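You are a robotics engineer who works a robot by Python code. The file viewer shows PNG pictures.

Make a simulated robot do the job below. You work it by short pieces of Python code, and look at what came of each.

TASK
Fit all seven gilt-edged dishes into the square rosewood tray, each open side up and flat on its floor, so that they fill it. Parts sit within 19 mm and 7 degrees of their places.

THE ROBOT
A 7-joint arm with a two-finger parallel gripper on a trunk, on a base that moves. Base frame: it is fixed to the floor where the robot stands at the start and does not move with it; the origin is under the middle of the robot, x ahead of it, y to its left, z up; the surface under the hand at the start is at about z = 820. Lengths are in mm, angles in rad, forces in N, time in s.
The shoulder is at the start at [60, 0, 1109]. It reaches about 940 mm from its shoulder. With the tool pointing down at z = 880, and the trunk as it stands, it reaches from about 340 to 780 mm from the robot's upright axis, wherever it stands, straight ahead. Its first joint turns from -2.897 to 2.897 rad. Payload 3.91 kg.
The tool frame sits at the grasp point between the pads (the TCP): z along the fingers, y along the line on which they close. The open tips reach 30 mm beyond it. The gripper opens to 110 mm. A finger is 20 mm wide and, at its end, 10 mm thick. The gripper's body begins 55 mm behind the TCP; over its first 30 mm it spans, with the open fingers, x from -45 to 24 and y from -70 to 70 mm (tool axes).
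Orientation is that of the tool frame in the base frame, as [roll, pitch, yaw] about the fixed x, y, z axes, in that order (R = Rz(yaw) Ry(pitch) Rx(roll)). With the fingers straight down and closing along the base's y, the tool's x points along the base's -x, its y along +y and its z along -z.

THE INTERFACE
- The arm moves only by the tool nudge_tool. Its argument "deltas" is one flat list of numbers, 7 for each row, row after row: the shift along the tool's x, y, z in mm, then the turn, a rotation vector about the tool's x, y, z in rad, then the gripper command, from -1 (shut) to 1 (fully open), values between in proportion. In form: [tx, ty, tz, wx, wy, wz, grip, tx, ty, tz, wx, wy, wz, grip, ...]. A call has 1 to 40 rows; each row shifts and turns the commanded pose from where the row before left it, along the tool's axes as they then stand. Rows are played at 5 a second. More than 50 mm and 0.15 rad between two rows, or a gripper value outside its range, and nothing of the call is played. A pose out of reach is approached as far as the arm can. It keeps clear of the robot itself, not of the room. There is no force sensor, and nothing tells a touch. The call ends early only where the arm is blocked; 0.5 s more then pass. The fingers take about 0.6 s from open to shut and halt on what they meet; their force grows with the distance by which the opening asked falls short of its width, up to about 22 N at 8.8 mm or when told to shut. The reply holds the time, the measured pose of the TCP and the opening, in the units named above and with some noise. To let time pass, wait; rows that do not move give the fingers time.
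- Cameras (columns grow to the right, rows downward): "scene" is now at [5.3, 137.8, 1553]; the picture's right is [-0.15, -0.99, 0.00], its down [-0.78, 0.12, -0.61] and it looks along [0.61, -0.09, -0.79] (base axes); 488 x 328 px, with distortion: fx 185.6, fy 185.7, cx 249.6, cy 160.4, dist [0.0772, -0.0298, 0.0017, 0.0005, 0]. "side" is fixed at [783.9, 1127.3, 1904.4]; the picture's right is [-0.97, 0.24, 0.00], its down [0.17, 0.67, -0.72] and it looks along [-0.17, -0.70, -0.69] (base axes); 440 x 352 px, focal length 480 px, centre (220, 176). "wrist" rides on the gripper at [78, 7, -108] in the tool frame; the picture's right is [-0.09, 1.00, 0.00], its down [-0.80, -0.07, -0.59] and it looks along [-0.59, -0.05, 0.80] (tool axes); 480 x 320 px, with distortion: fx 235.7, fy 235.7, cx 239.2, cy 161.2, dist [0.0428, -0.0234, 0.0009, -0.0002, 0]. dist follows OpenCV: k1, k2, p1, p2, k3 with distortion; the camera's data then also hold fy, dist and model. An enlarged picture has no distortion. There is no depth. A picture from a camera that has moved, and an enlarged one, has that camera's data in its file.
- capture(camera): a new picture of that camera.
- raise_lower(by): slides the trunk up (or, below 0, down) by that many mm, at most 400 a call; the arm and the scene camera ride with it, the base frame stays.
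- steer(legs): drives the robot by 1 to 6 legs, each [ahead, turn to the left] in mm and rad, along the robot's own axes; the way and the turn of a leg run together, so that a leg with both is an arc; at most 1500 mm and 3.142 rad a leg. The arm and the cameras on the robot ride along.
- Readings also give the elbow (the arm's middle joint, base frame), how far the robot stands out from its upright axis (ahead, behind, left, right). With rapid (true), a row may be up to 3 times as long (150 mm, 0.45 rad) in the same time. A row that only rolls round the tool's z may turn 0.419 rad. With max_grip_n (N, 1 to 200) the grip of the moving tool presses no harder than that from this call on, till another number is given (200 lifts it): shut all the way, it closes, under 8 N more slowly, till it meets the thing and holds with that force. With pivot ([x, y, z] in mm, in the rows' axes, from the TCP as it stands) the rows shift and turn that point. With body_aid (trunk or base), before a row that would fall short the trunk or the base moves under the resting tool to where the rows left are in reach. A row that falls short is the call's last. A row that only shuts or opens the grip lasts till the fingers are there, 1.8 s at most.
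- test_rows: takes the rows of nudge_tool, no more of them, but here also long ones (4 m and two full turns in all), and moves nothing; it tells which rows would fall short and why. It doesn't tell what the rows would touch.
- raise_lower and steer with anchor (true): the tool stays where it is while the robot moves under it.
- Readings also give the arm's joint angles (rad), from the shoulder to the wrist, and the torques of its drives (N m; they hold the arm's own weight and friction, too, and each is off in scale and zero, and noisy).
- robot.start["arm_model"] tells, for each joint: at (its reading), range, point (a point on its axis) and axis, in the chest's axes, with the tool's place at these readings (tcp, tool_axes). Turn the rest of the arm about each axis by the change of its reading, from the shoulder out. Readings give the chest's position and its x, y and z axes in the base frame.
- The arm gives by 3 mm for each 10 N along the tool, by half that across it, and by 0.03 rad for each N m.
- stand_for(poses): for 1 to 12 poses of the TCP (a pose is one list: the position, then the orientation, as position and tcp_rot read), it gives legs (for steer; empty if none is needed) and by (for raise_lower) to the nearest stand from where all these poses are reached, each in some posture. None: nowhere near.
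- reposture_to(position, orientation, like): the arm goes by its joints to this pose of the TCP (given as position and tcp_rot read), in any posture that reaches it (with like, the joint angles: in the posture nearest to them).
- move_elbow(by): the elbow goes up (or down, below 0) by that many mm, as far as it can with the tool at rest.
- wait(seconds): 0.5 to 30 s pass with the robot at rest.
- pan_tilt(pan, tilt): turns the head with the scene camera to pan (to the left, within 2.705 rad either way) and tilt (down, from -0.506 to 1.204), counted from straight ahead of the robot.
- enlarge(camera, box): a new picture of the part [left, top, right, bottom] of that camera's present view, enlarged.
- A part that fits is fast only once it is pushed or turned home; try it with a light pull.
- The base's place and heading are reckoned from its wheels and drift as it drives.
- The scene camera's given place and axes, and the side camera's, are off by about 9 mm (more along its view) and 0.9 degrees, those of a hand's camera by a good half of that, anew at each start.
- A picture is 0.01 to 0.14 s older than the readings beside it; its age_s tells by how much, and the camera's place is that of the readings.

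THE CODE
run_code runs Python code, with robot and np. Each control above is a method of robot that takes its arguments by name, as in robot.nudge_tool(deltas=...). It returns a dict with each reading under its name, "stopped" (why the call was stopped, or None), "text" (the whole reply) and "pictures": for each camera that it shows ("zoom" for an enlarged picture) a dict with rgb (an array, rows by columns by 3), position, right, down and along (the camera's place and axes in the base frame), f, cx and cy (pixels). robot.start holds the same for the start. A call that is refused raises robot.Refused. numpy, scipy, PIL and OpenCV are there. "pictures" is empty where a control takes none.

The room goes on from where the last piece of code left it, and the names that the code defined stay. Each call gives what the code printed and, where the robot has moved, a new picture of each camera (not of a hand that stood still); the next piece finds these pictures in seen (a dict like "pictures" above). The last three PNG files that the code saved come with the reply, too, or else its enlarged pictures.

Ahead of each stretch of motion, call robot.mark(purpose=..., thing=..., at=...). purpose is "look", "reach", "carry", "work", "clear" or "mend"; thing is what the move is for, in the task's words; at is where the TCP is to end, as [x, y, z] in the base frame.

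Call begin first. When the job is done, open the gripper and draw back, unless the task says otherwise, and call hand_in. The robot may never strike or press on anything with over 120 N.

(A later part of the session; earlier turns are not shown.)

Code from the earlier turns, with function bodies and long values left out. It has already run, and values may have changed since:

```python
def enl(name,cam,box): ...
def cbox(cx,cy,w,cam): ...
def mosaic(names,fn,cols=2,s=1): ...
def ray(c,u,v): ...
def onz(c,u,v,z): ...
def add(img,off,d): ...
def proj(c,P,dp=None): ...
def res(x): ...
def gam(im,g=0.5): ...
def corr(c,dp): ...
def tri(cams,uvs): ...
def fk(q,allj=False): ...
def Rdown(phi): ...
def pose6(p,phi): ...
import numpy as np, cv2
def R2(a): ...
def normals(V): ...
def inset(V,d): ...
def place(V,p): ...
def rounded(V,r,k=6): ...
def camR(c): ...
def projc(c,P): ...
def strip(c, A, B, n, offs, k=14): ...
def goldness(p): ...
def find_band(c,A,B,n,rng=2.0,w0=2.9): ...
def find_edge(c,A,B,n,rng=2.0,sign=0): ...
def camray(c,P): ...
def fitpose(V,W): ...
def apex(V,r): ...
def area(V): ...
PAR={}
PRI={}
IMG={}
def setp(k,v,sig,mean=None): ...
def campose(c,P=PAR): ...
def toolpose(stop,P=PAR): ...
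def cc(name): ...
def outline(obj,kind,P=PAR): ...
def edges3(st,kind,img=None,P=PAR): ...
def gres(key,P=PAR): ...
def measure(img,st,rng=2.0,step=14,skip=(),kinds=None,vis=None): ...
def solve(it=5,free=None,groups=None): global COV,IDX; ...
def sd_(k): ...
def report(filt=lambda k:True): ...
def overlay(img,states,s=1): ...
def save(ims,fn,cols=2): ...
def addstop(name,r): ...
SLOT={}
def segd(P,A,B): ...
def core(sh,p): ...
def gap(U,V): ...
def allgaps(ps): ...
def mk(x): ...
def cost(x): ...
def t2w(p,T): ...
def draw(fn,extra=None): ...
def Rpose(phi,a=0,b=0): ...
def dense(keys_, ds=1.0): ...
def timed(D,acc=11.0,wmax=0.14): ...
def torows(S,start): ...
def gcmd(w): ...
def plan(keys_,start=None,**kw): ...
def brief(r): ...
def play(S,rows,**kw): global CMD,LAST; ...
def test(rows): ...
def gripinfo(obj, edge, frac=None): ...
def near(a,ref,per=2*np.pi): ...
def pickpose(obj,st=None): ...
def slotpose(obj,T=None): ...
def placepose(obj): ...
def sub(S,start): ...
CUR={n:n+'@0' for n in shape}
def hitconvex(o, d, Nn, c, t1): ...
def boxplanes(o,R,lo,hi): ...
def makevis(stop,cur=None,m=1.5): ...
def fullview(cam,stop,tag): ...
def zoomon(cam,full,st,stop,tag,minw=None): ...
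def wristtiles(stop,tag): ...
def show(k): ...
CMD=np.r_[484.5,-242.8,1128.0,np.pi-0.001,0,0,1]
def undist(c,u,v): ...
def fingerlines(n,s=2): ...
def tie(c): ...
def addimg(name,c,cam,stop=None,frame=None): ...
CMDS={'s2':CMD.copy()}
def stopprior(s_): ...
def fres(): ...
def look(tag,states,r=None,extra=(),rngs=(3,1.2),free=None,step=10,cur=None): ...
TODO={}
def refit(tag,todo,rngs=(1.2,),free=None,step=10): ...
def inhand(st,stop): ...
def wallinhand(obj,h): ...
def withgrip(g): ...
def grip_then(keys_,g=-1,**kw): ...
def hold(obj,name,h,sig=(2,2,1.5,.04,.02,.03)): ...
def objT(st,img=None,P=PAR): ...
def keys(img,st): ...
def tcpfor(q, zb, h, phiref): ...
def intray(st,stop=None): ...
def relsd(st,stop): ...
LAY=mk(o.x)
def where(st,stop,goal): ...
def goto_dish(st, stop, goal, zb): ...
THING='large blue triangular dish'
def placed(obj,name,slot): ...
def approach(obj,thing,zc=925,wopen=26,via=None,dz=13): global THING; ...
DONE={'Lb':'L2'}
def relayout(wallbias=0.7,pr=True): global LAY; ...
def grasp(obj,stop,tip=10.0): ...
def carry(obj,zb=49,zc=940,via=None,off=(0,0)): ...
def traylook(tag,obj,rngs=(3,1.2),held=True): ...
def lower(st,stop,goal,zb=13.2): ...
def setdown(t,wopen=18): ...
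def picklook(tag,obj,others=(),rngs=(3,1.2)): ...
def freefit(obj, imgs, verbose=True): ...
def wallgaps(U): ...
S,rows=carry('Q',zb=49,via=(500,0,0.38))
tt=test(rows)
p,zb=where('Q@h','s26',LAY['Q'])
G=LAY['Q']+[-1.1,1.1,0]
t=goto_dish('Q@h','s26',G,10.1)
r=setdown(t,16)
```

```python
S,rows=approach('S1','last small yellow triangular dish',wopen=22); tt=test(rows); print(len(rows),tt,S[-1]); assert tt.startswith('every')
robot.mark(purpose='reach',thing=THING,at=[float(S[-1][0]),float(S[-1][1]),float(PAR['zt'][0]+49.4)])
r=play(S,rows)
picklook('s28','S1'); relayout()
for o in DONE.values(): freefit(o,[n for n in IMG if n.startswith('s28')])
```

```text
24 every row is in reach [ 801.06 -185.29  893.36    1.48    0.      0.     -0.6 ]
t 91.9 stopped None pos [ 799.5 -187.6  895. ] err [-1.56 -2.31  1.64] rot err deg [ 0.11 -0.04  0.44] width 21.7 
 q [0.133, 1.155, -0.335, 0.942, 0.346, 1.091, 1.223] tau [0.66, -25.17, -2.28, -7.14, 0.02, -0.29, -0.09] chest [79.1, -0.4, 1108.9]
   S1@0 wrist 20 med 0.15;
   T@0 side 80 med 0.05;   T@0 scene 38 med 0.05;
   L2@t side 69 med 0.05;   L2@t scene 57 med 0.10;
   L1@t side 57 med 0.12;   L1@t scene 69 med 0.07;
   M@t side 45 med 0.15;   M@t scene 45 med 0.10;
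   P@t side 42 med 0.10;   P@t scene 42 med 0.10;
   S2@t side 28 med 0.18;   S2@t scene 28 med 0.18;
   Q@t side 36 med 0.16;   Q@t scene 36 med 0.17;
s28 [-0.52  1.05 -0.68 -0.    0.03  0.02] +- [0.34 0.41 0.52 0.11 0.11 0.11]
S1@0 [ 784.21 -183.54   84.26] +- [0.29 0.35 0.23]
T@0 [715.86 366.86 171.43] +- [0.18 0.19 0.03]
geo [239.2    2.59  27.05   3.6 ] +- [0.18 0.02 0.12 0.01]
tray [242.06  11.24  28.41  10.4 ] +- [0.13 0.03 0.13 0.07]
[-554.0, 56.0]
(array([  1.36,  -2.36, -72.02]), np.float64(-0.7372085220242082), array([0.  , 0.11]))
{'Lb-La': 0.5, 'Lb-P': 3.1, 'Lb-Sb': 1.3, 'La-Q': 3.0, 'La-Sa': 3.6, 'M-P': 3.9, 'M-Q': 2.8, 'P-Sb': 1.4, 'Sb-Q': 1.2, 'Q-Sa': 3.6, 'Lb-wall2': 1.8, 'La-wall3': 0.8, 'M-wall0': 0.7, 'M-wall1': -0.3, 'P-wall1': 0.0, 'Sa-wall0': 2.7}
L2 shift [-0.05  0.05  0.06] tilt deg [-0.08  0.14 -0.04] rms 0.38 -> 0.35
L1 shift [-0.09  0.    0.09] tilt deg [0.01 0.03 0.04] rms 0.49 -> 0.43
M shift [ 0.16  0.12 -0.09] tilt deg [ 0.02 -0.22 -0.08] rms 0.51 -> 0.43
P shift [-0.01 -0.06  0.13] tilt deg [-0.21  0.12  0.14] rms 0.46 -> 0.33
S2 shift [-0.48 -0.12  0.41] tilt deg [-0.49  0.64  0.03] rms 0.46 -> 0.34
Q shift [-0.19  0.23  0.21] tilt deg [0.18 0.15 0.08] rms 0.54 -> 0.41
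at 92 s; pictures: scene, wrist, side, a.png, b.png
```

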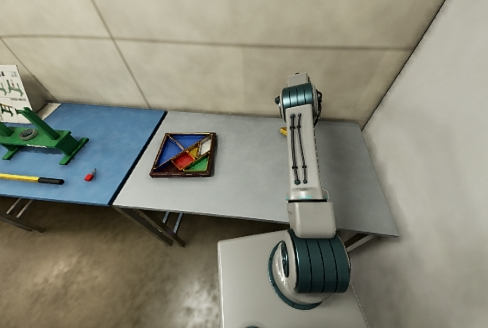

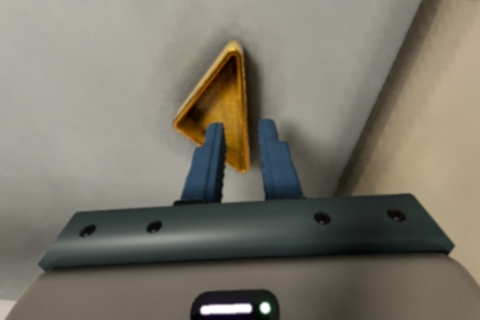

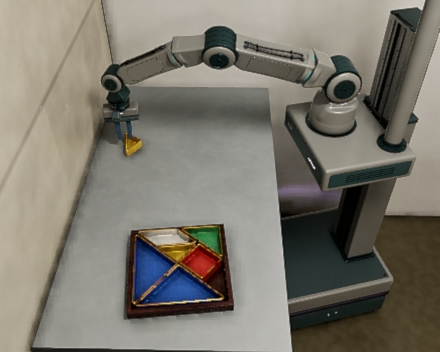

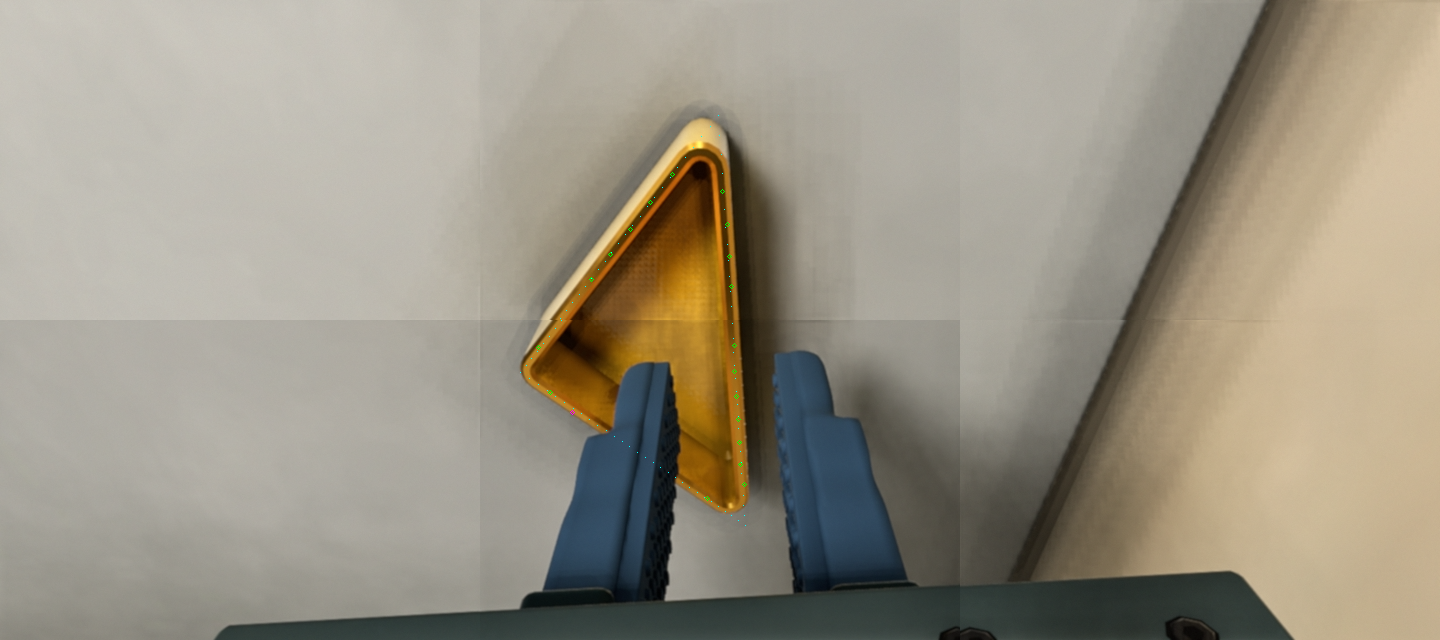

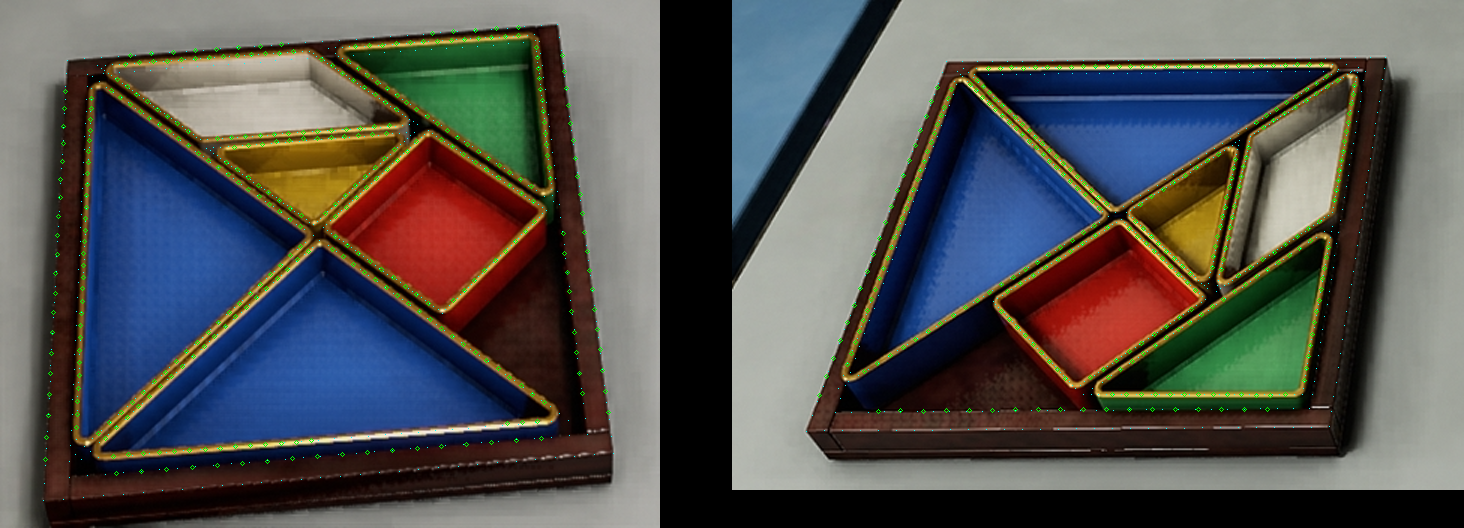

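```python
r=grasp('S1','s28',tip=19.0)
assert r['stopped'] is None and 2.5<r['width']<6
b,fb=placepose('S1'); robot.mark(purpose='carry',thing=THING,at=[float(b[0]),float(b[1]),float(PAR['zt'][0]+59.5)])
S,rows=plan([[CMD[0],CMD[1],CMD[2]+18,CMD[3],0,0,-1,12,0]]); r=play(S,rows)
tl=look('s29',['S1@h'],extra=[('side','S1@h')],rngs=(2.5,1.2),step=6)
print(wallinhand('S1',PAR['S1@h'])); show('S1@h'); report(lambda k:k[0][:3]=='s29')
save([overlay(n,['S1@h']) for n in tl],'a.png',3); save([overlay(TODO['s29'][-1][0],['S1@h'],2)],'b.png',1)
```

```text
t 93.6 stopped None pos [ 803.4 -185.3  872.9] err [-0.14 -1.13  2.56] rot err deg [-0.07 -0.14  0.14] width 4.7 
 q [0.133, 1.199, -0.332, 0.92, 0.354, 1.068, 1.243] tau [-0.04, -26.14, -2.34, -6.84, 0.03, -0.25, -0.04] chest [79.1, -0.5, 1108.9]
t 94.6 stopped None pos [ 802.1 -185.2  890.6] err [-1.44 -1.03  2.26] rot err deg [-0.07 -0.14  0.14] width 4.6 
 q [0.131, 1.171, -0.335, 0.923, 0.349, 1.093, 1.244] tau [-0.1, -26.09, -2.54, -7.27, -0.04, -0.12, 0.02] chest [79.2, -0.4, 1108.9]
(array([ -0.13,  -0.98, -49.15]), np.float64(0.6052007028244101), array([0.75, 0.21]))
S1@h [ -0.31  16.36 -48.93   0.75   0.21   0.61] +- [0.46 0.37 0.63 0.58 0.51 0.33]
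('s29_w1', 'S1@h', 'band') 7 med 0.30 max 2.03
('s29_w4', 'S1@h', 'band') 7 med 0.10 max 0.32
('s29_side_S1@h', 'S1@h', 'band') 19 med 0.19 max 1.16
at 95 s; pictures: scene, wrist, side, a.png, b.png
```

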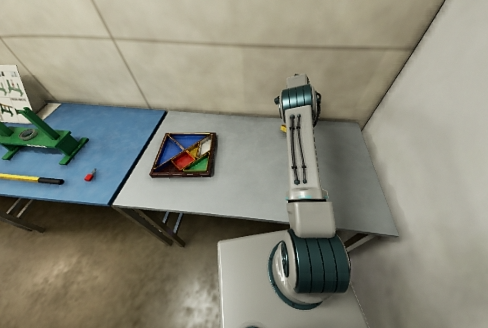

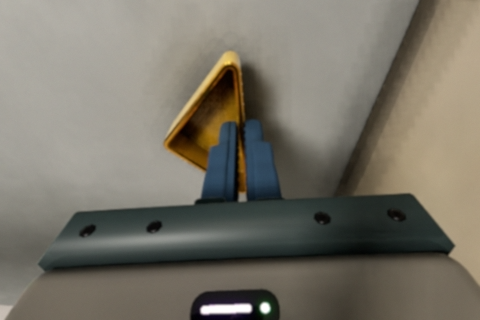

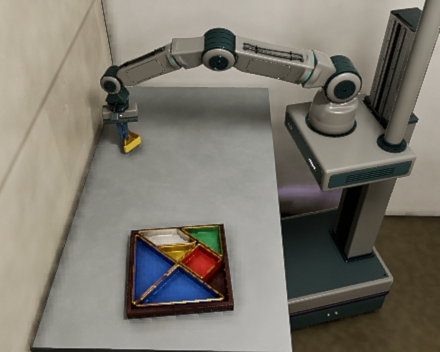

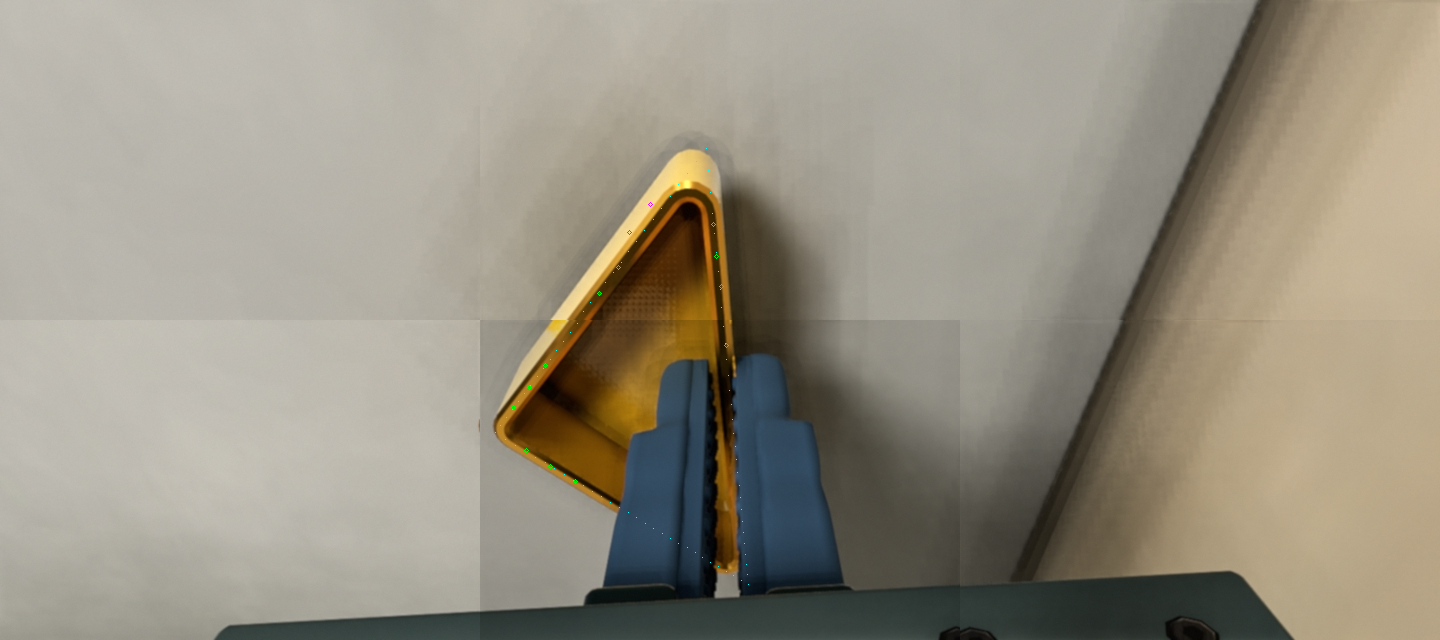

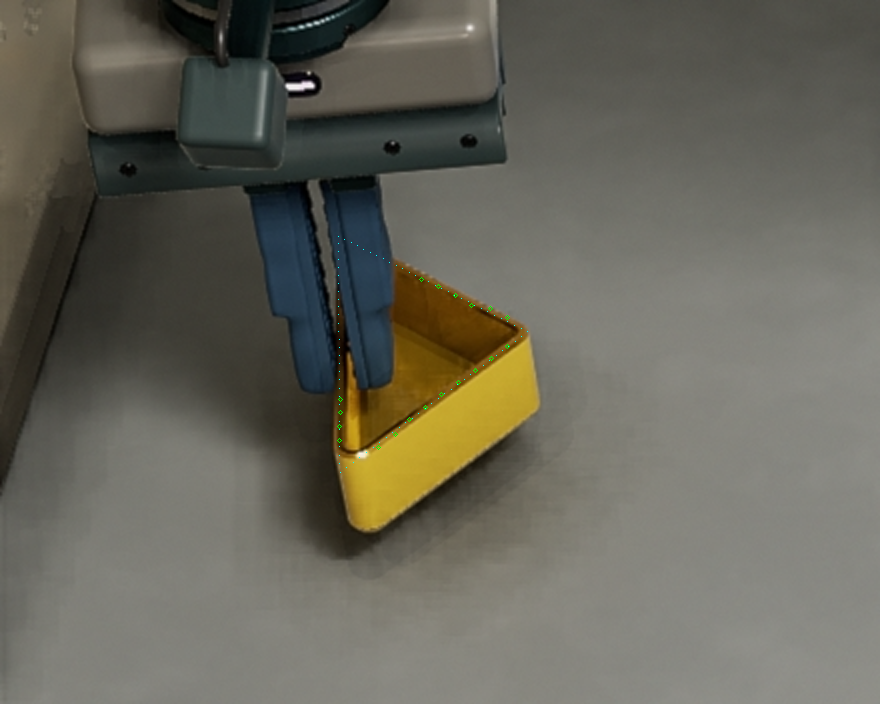

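```python
S,rows=carry('S1',zb=49,zc=948); tt=test(rows); print(len(rows),tt,S[-1]); assert tt.startswith('every')
r=play(S,rows)
PRI['S1@h']=(PRI['S1@h'][0],np.array([1.5,1,1.5,.03,.03,.015]))
traylook('s30','S1',rngs=(2.5,1.2)); relayout(); where('S1@h','s30',LAY['Sa'])
```

```text
29 every row is in reach [610.44 441.51 920.2    4.55   0.     0.    -1.  ]
t 100.9 stopped None pos [608.6 441.8 923.2] err [-1.84  0.29  3.  ] rot err deg [-0.09  0.17 -0.17] width 4.6 
 q [-0.572, 0.991, 0.34, 1.208, -0.337, 0.998, -0.456] tau [0.3, -25.07, 2.22, -7.01, 0.04, -0.18, -0.01] chest [79.1, -0.2, 1108.9]
   S1@h wrist 10 med 0.14;   S1@h side 23 med 0.33;   S1@h scene 24 med 0.29;
   T@0 wrist 25 med 0.09;   T@0 side 57 med 0.05;   T@0 scene 36 med 0.30;
   L2@t wrist 9 med 0.03;   L2@t side 69 med 0.05;   L2@t scene 47 med 0.12;
   L1@t wrist 47 med 0.05;   L1@t side 76 med 0.10;   L1@t scene 48 med 0.05;
   M@t side 12 med 0.12;   M@t scene 69 med 0.10;
   P@t side 46 med 0.15;   P@t scene 36 med 0.15;
   S2@t wrist 5 med 0.08;   S2@t side 38 med 0.17;   S2@t scene 56 med 0.05;
   Q@t wrist 19 med 0.14;   Q@t side 30 med 0.08;   Q@t scene 56 med 0.10;
s30 [ 0.45  0.05 -1.23  0.03 -0.02 -0.02] +- [0.2  0.22 0.2  0.06 0.06 0.04]
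T@0 [715.88 366.88 171.44] +- [0.17 0.18 0.03]
geo [239.28   2.61  27.05   3.6 ] +- [0.17 0.02 0.12 0.01]
tray [242.07  11.24  28.42  10.42] +- [0.12 0.03 0.13 0.07]
[-554.0, 56.0]
(array([ -0.23,  -1.01, -48.97]), np.float64(0.5678735870588114), array([0.6 , 0.64]))
{'Lb-La': 0.5, 'Lb-P': 3.1, 'Lb-Sb': 1.3, 'La-Q': 3.0, 'La-Sa': 3.6, 'M-P': 3.9, 'M-Q': 2.7, 'P-Sb': 1.4, 'Sb-Q': 1.3, 'Q-Sa': 3.6, 'Lb-wall2': 1.8, 'La-wall3': 0.8, 'M-wall0': 0.7, 'M-wall1': -0.3, 'P-wall1': 0.0, 'Sa-wall0': 2.7}
S1@h off goal [ 1.57 -0.15] deg -0.23 underside 50.9 tilt [-0.56 -0.48] +- [0.29 0.31 0.18 0.25]
at 101 s; pictures: scene, wrist, side, a.png, b.png
```

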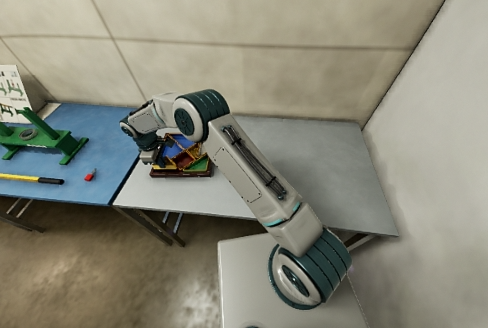

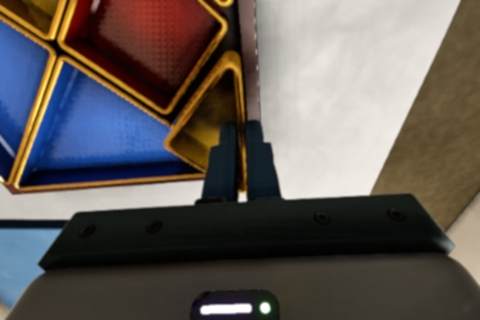

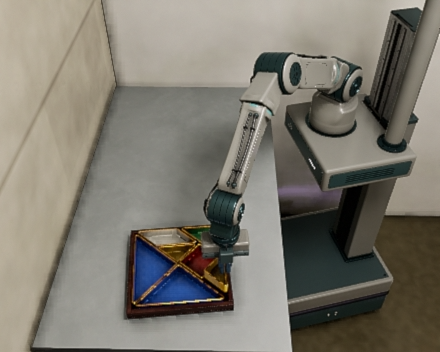

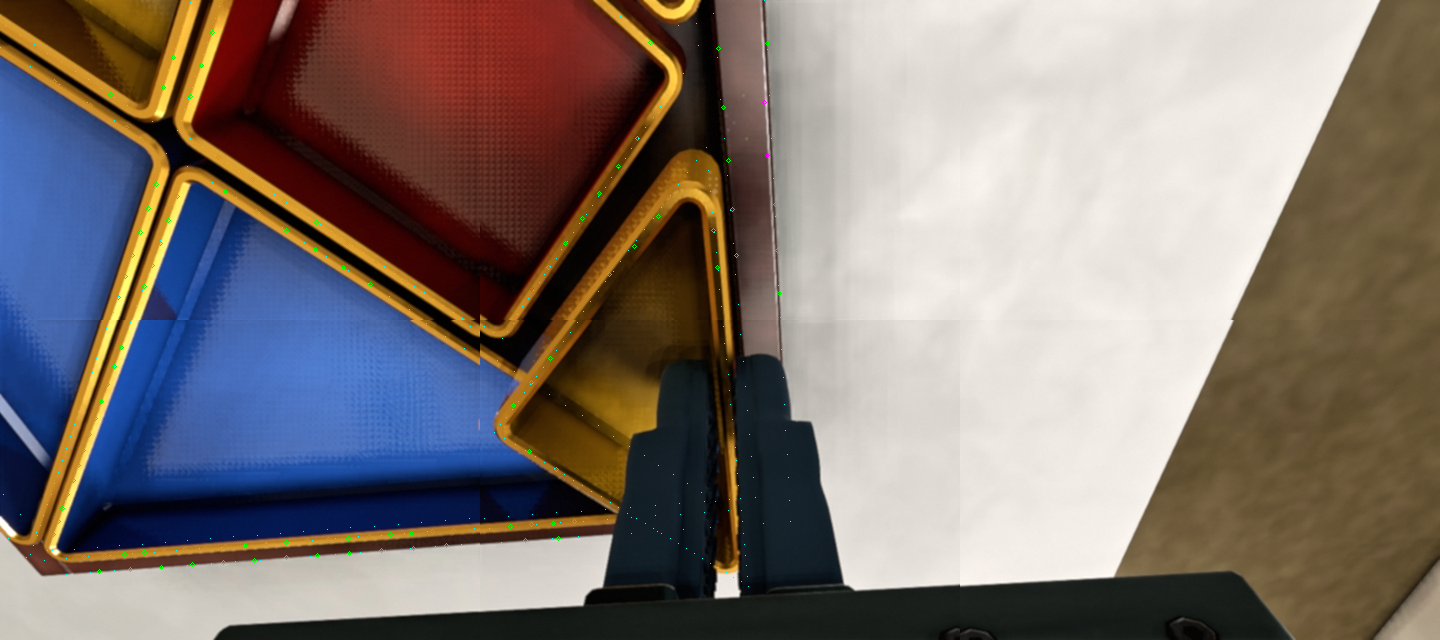

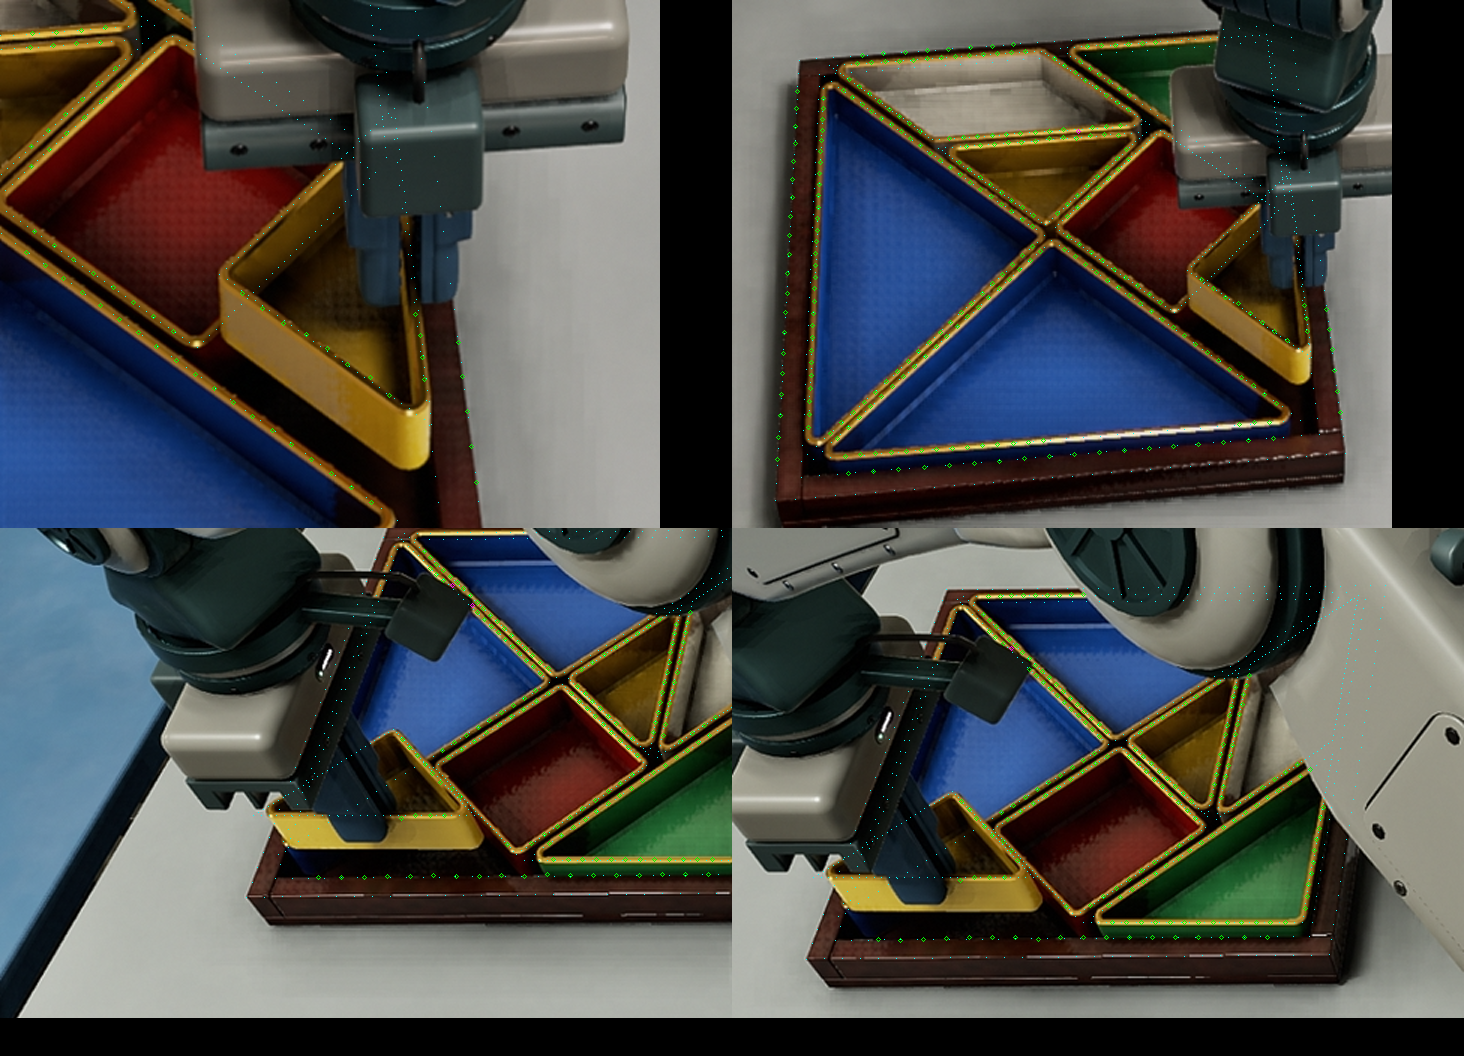

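```python
G=LAY['Sa']+[-0.3,0,0]
r=lower('S1@h','s30',G); assert r['stopped'] is None
traylook('s31','S1',rngs=(2,1.2)); relayout(pr=False); p,zb=where('S1@h','s31',LAY['Sa'])
o,R=toolpose('s31'); print('tips above tray rim',o[2]-30-PAR['zt'][0]-PAR['tray'][2])
```

```text
S1@h off goal [ 1.87 -0.15] deg -0.23 underside 50.9 tilt [-0.56 -0.48] +- [0.29 0.31 0.18 0.25]
t 102.9 stopped None pos [609.6 441.  883.6] err [-2.66 -0.02  1.08] rot err deg [-0.03  0.16  0.12] width 4.6 
 q [-0.576, 1.051, 0.328, 1.204, -0.351, 0.944, -0.461] tau [-0.13, -24.4, 2.18, -7.0, -0.07, -0.28, 0.01] chest [79.2, -0.2, 1108.9]
   S1@h wrist 10 med 0.10;   S1@h side 24 med 0.11;   S1@h scene 24 med 0.24;
   T@0 wrist 9 med 0.13;   T@0 side 73 med 0.10;   T@0 scene 25 med 0.15;
   L2@t side 69 med 0.05;   L2@t scene 33 med 0.10;
   L1@t wrist 15 med 0.03;   L1@t side 77 med 0.07;   L1@t scene 50 med 0.05;
   M@t side 15 med 0.10;   M@t scene 73 med 0.07;
   P@t side 42 med 0.12;   P@t scene 28 med 0.10;
   S2@t wrist 3 med 0.14;   S2@t side 33 med 0.15;   S2@t scene 44 med 0.08;
   Q@t wrist 17 med 0.05;   Q@t side 27 med 0.10;   Q@t scene 72 med 0.10;
s31 [ 1.39  0.02  0.31 -0.17 -0.05 -0.12] +- [0.2  0.2  0.2  0.09 0.09 0.06]
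T@0 [715.84 366.88 171.44] +- [0.17 0.18 0.03]
geo [239.24   2.61  27.06   3.6 ] +- [0.17 0.02 0.12 0.01]
tray [242.08  11.23  28.42  10.42] +- [0.12 0.03 0.13 0.07]
[-554.0, 56.0]
(array([ -0.12,  -0.83, -49.21]), np.float64(0.4230398648831685), array([0.69, 0.07]))
S1@h off goal [-0.73  0.51] deg 0.03 underside 12.6 tilt [-0.58  0.24] +- [0.24 0.26 0.14 0.21]
tips above tray rim 3.2313335136893144
at 103 s; pictures: scene, wrist, side, a.png, b.png
```

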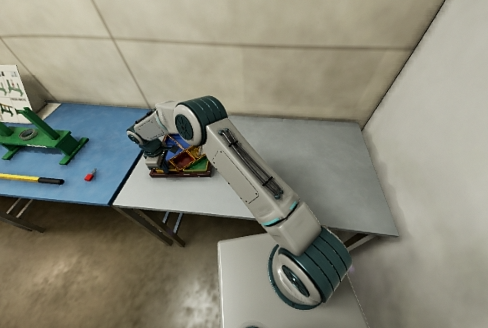

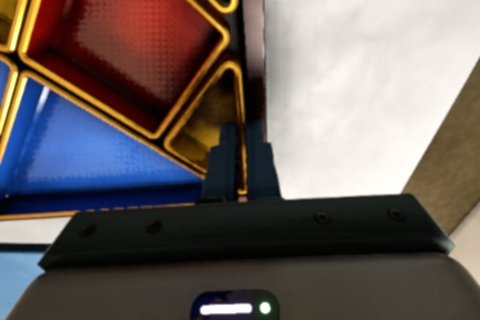

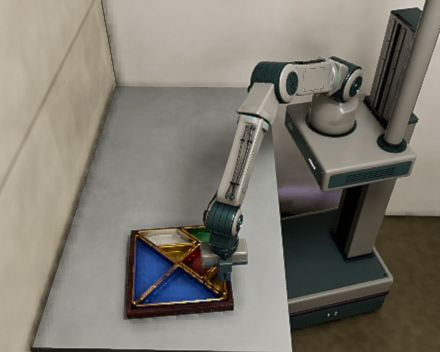

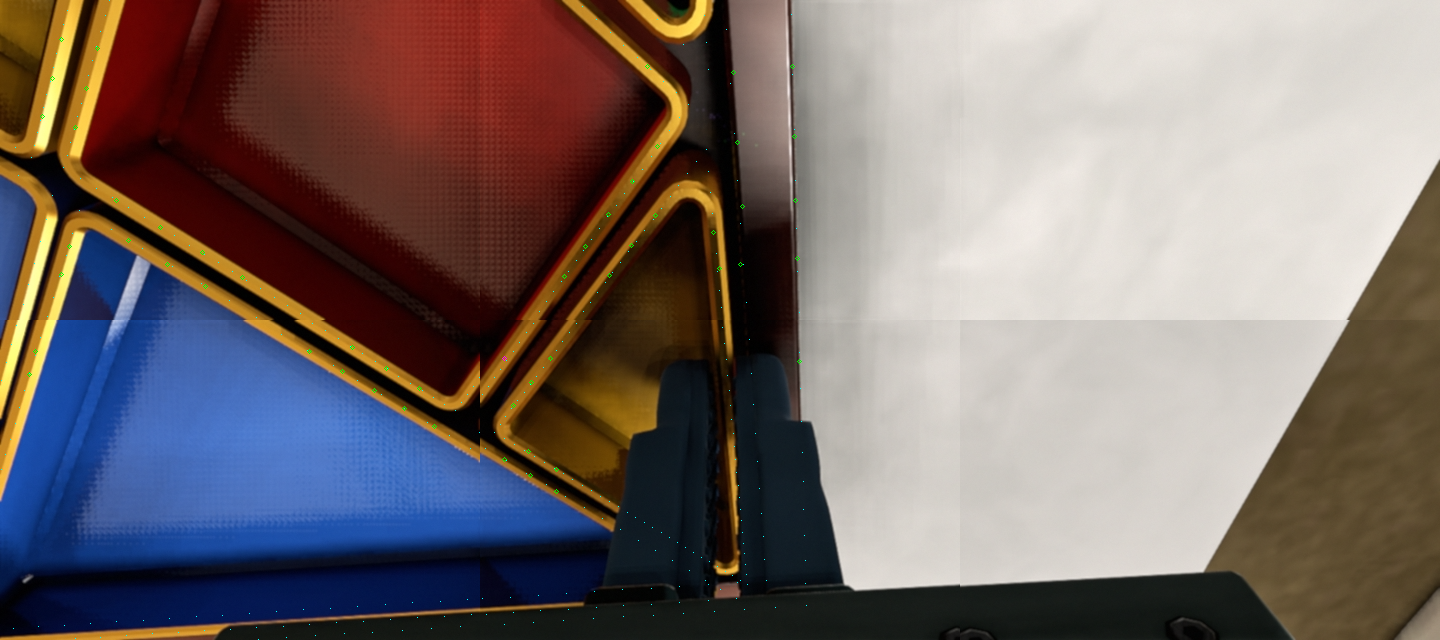

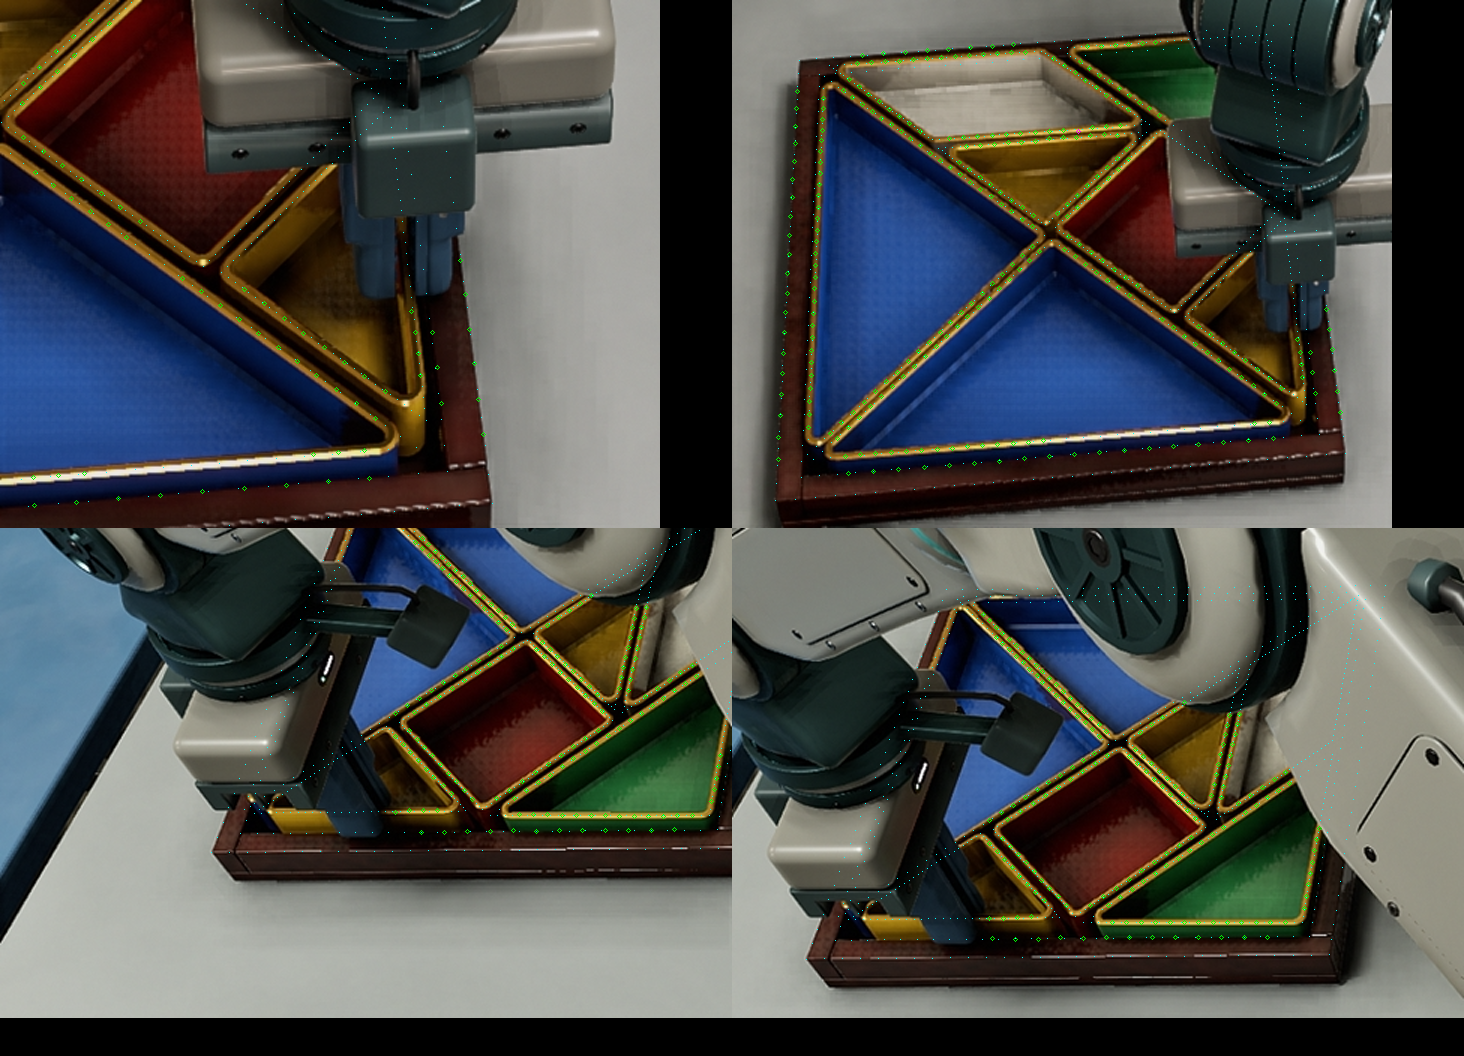

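```python
t=goto_dish('S1@h','s31',LAY['Sa']+[-0.3,0.2,0],10.5)
S,rows=plan([[t[0],t[1],t[2],t[3],0,0,-1,2,0]],acc=3); r=play(S,rows); assert r['stopped'] is None
end=[520.,170.,1040.]
robot.mark(purpose='clear',thing='last small yellow triangular dish',at=end)
S,rows=grip_then([[CMD[0],CMD[1],965,CMD[3],0,0,gcmd(16),22,40],[end[0],end[1],end[2],CMD[3]-0.45,0,0,1,42,0]],g=gcmd(16))
tt=test(rows); print(len(rows),tt); assert tt.startswith('every')
r=play(S,rows)
placed('S1','S1@t','Sa'); DONE['Sa']='S1'
addstop('s32',LAST); CMDS['s32']=CMD.copy(); ts=[CUR['T']]+[CUR[o] for o in DONE.values()]; todo=[]; ex=[]
for cam in ('side','scene'):
    f=fullview(cam,'s32','s32'); n=zoomon(cam,f,'T@0','s32','s32'); ex.append(n); todo+=[(n,st) for st in ts]
    n=zoomon(cam,f,'S1@t','s32','s32'); ex.append(n); todo+=[(n,st) for st in ts]
refit('s32',todo,(2,1.2),None,7); relayout(); show('T@0')
for sl,o in DONE.items():
    freefit(o,ex); p=LAY[sl]; print('    off the ideal tiling',p[:2]-SLOT[sl][1][:2]*PAR['geo'][0],'deg %.2f'%np.degrees(p[2]-SLOT[sl][1][2]))
save([cv2.resize(IMG[n]['rgb'],None,fx=1.5,fy=1.5,interpolation=cv2.INTER_CUBIC) for n in ex],'a.png',2)
```

```text
S1@h off goal [-0.43  0.31] deg 0.03 underside 12.6 tilt [-0.58  0.24] +- [0.24 0.26 0.14 0.21]
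t 103.7 stopped None pos [611.2 442.  881.5] err [-0.68  0.61  1.11] rot err deg [-0.03  0.16  0.15] width 4.6 
 q [-0.576, 1.054, 0.328, 1.201, -0.351, 0.944, -0.461] tau [-0.2, -24.47, 2.2, -7.1, -0.01, -0.24, -0.04] chest [79.2, -0.2, 1108.9]
16 every row is in reach
t 107.6 stopped None pos [ 519.8  169.  1041.4] err [-0.2 -1.   1.4] rot err deg [ 0.04 -0.35  0.32] width 108.7 
 q [-0.161, 0.279, 0.295, 2.08, -0.113, 0.792, -0.443] tau [-0.18, -11.99, 0.31, -6.46, -0.07, -0.22, 0.0] chest [79.0, -0.4, 1108.9]
{'Lb-La': 0.5, 'Lb-P': 3.1, 'Lb-Sb': 1.3, 'La-Q': 3.0, 'La-Sa': 3.4, 'M-P': 3.9, 'M-Q': 2.7, 'P-Sb': 1.4, 'Sb-Q': 1.3, 'Q-Sa': 3.6, 'Lb-wall2': 1.8, 'La-wall3': 0.8, 'M-wall0': 0.7, 'M-wall1': -0.3, 'P-wall1': 0.0, 'Sa-wall0': 2.8}
T@0 [715.84 366.87 171.44] +- [0.17 0.18 0.03]
L2 shift [-0.06  0.07  0.13] tilt deg [-0.07  0.18 -0.04] rms 0.37 -> 0.36
    off the ideal tiling [-0.25 -1.6 ] deg -0.02
L1 shift [ 0.02 -0.06  0.03] tilt deg [0.09 0.1  0.05] rms 0.50 -> 0.37
    off the ideal tiling [-0.79 -0.97] deg -0.17
M shift [ 0.19  0.04 -0.04] tilt deg [ 0.07 -0.15 -0.02] rms 0.49 -> 0.43
    off the ideal tiling [1.12 1.81] deg -0.51
P shift [-0.27 -0.39 -0.2 ] tilt deg [-0.35  0.53 -0.12] rms 0.47 -> 0.30
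    off the ideal tiling [-1.34  1.69] deg -0.29
S2 shift [-0.4  -0.04  0.42] tilt deg [-0.27  0.48  0.07] rms 0.38 -> 0.28
    off the ideal tiling [-3.43  1.36] deg 0.13
Q shift [-0.05  0.19  0.2 ] tilt deg [0.17 0.04 0.01] rms 0.50 -> 0.41
    off the ideal tiling [-2.36  2.79] deg 0.01
S1 shift [-0.16  0.13  0.32] tilt deg [ 0.12  0.27 -0.03] rms 0.37 -> 0.32
    off the ideal tiling [-0.81  1.41] deg -0.16
at 108 s; pictures: scene, wrist, side, a.png
```

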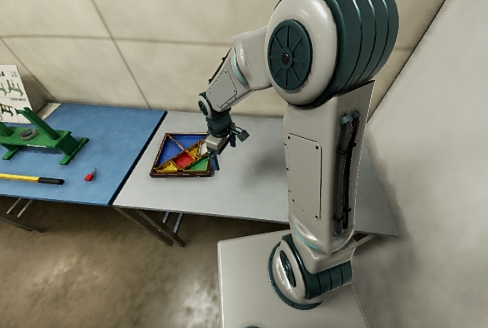

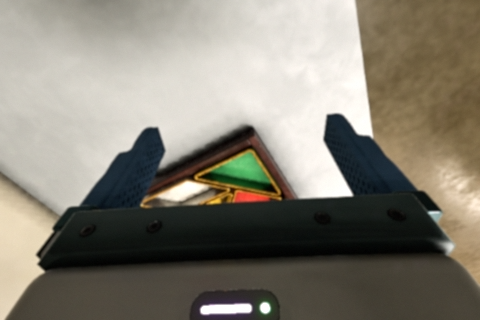

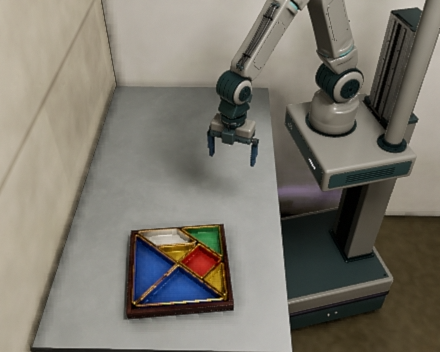

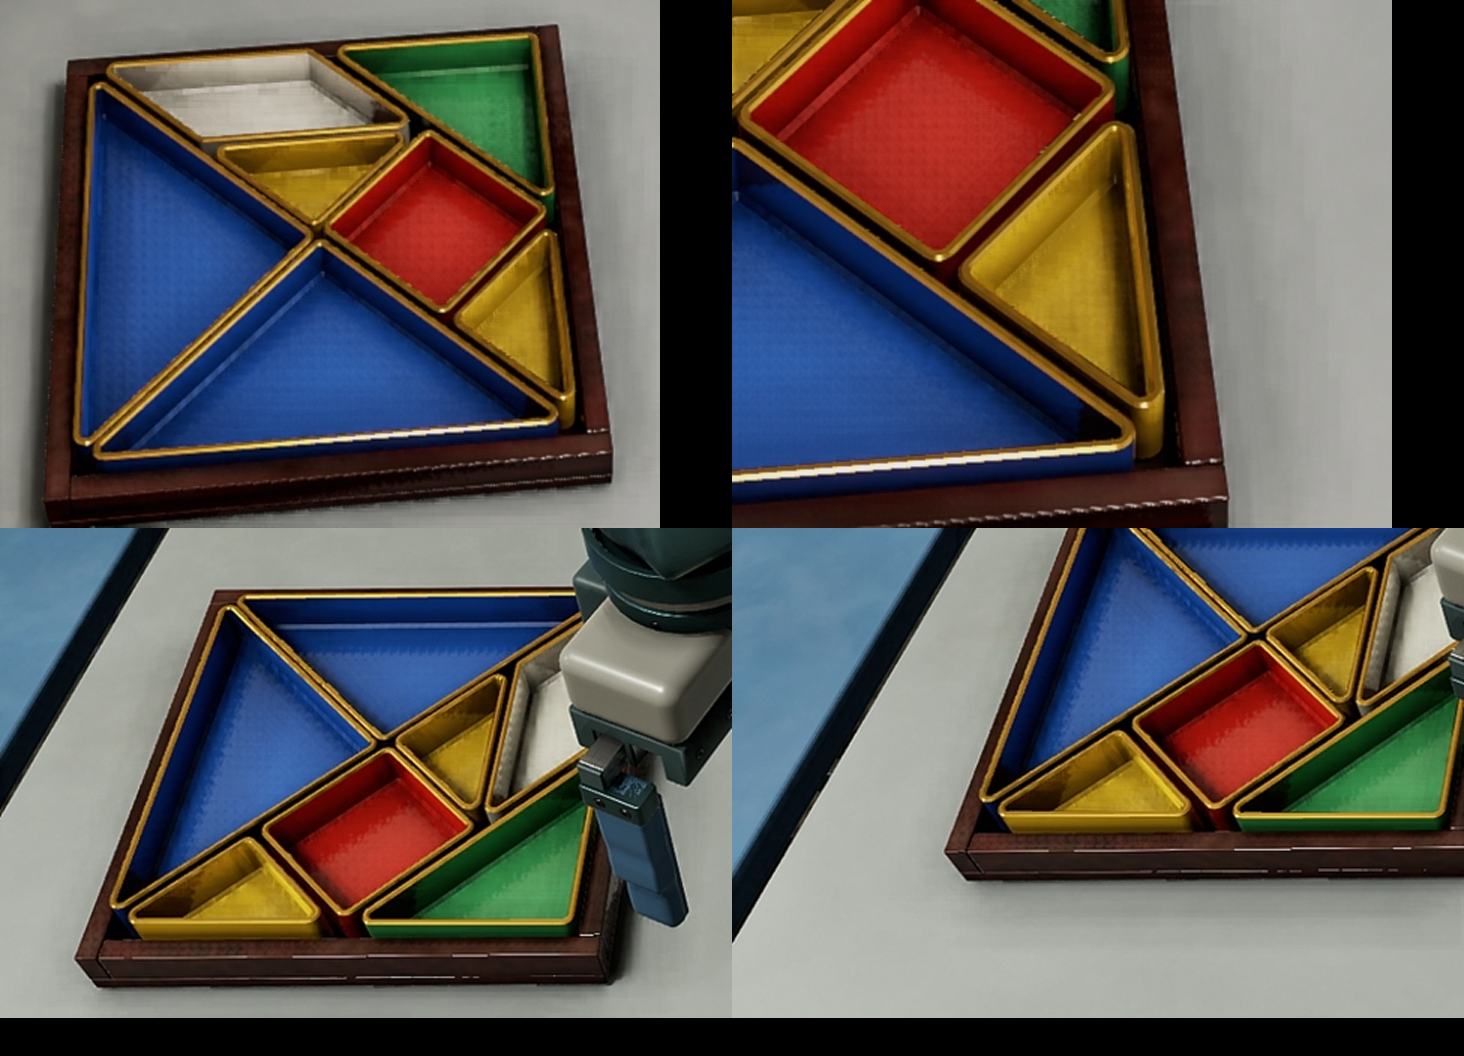

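Request:
hand_in()

```text
Handed in.
```

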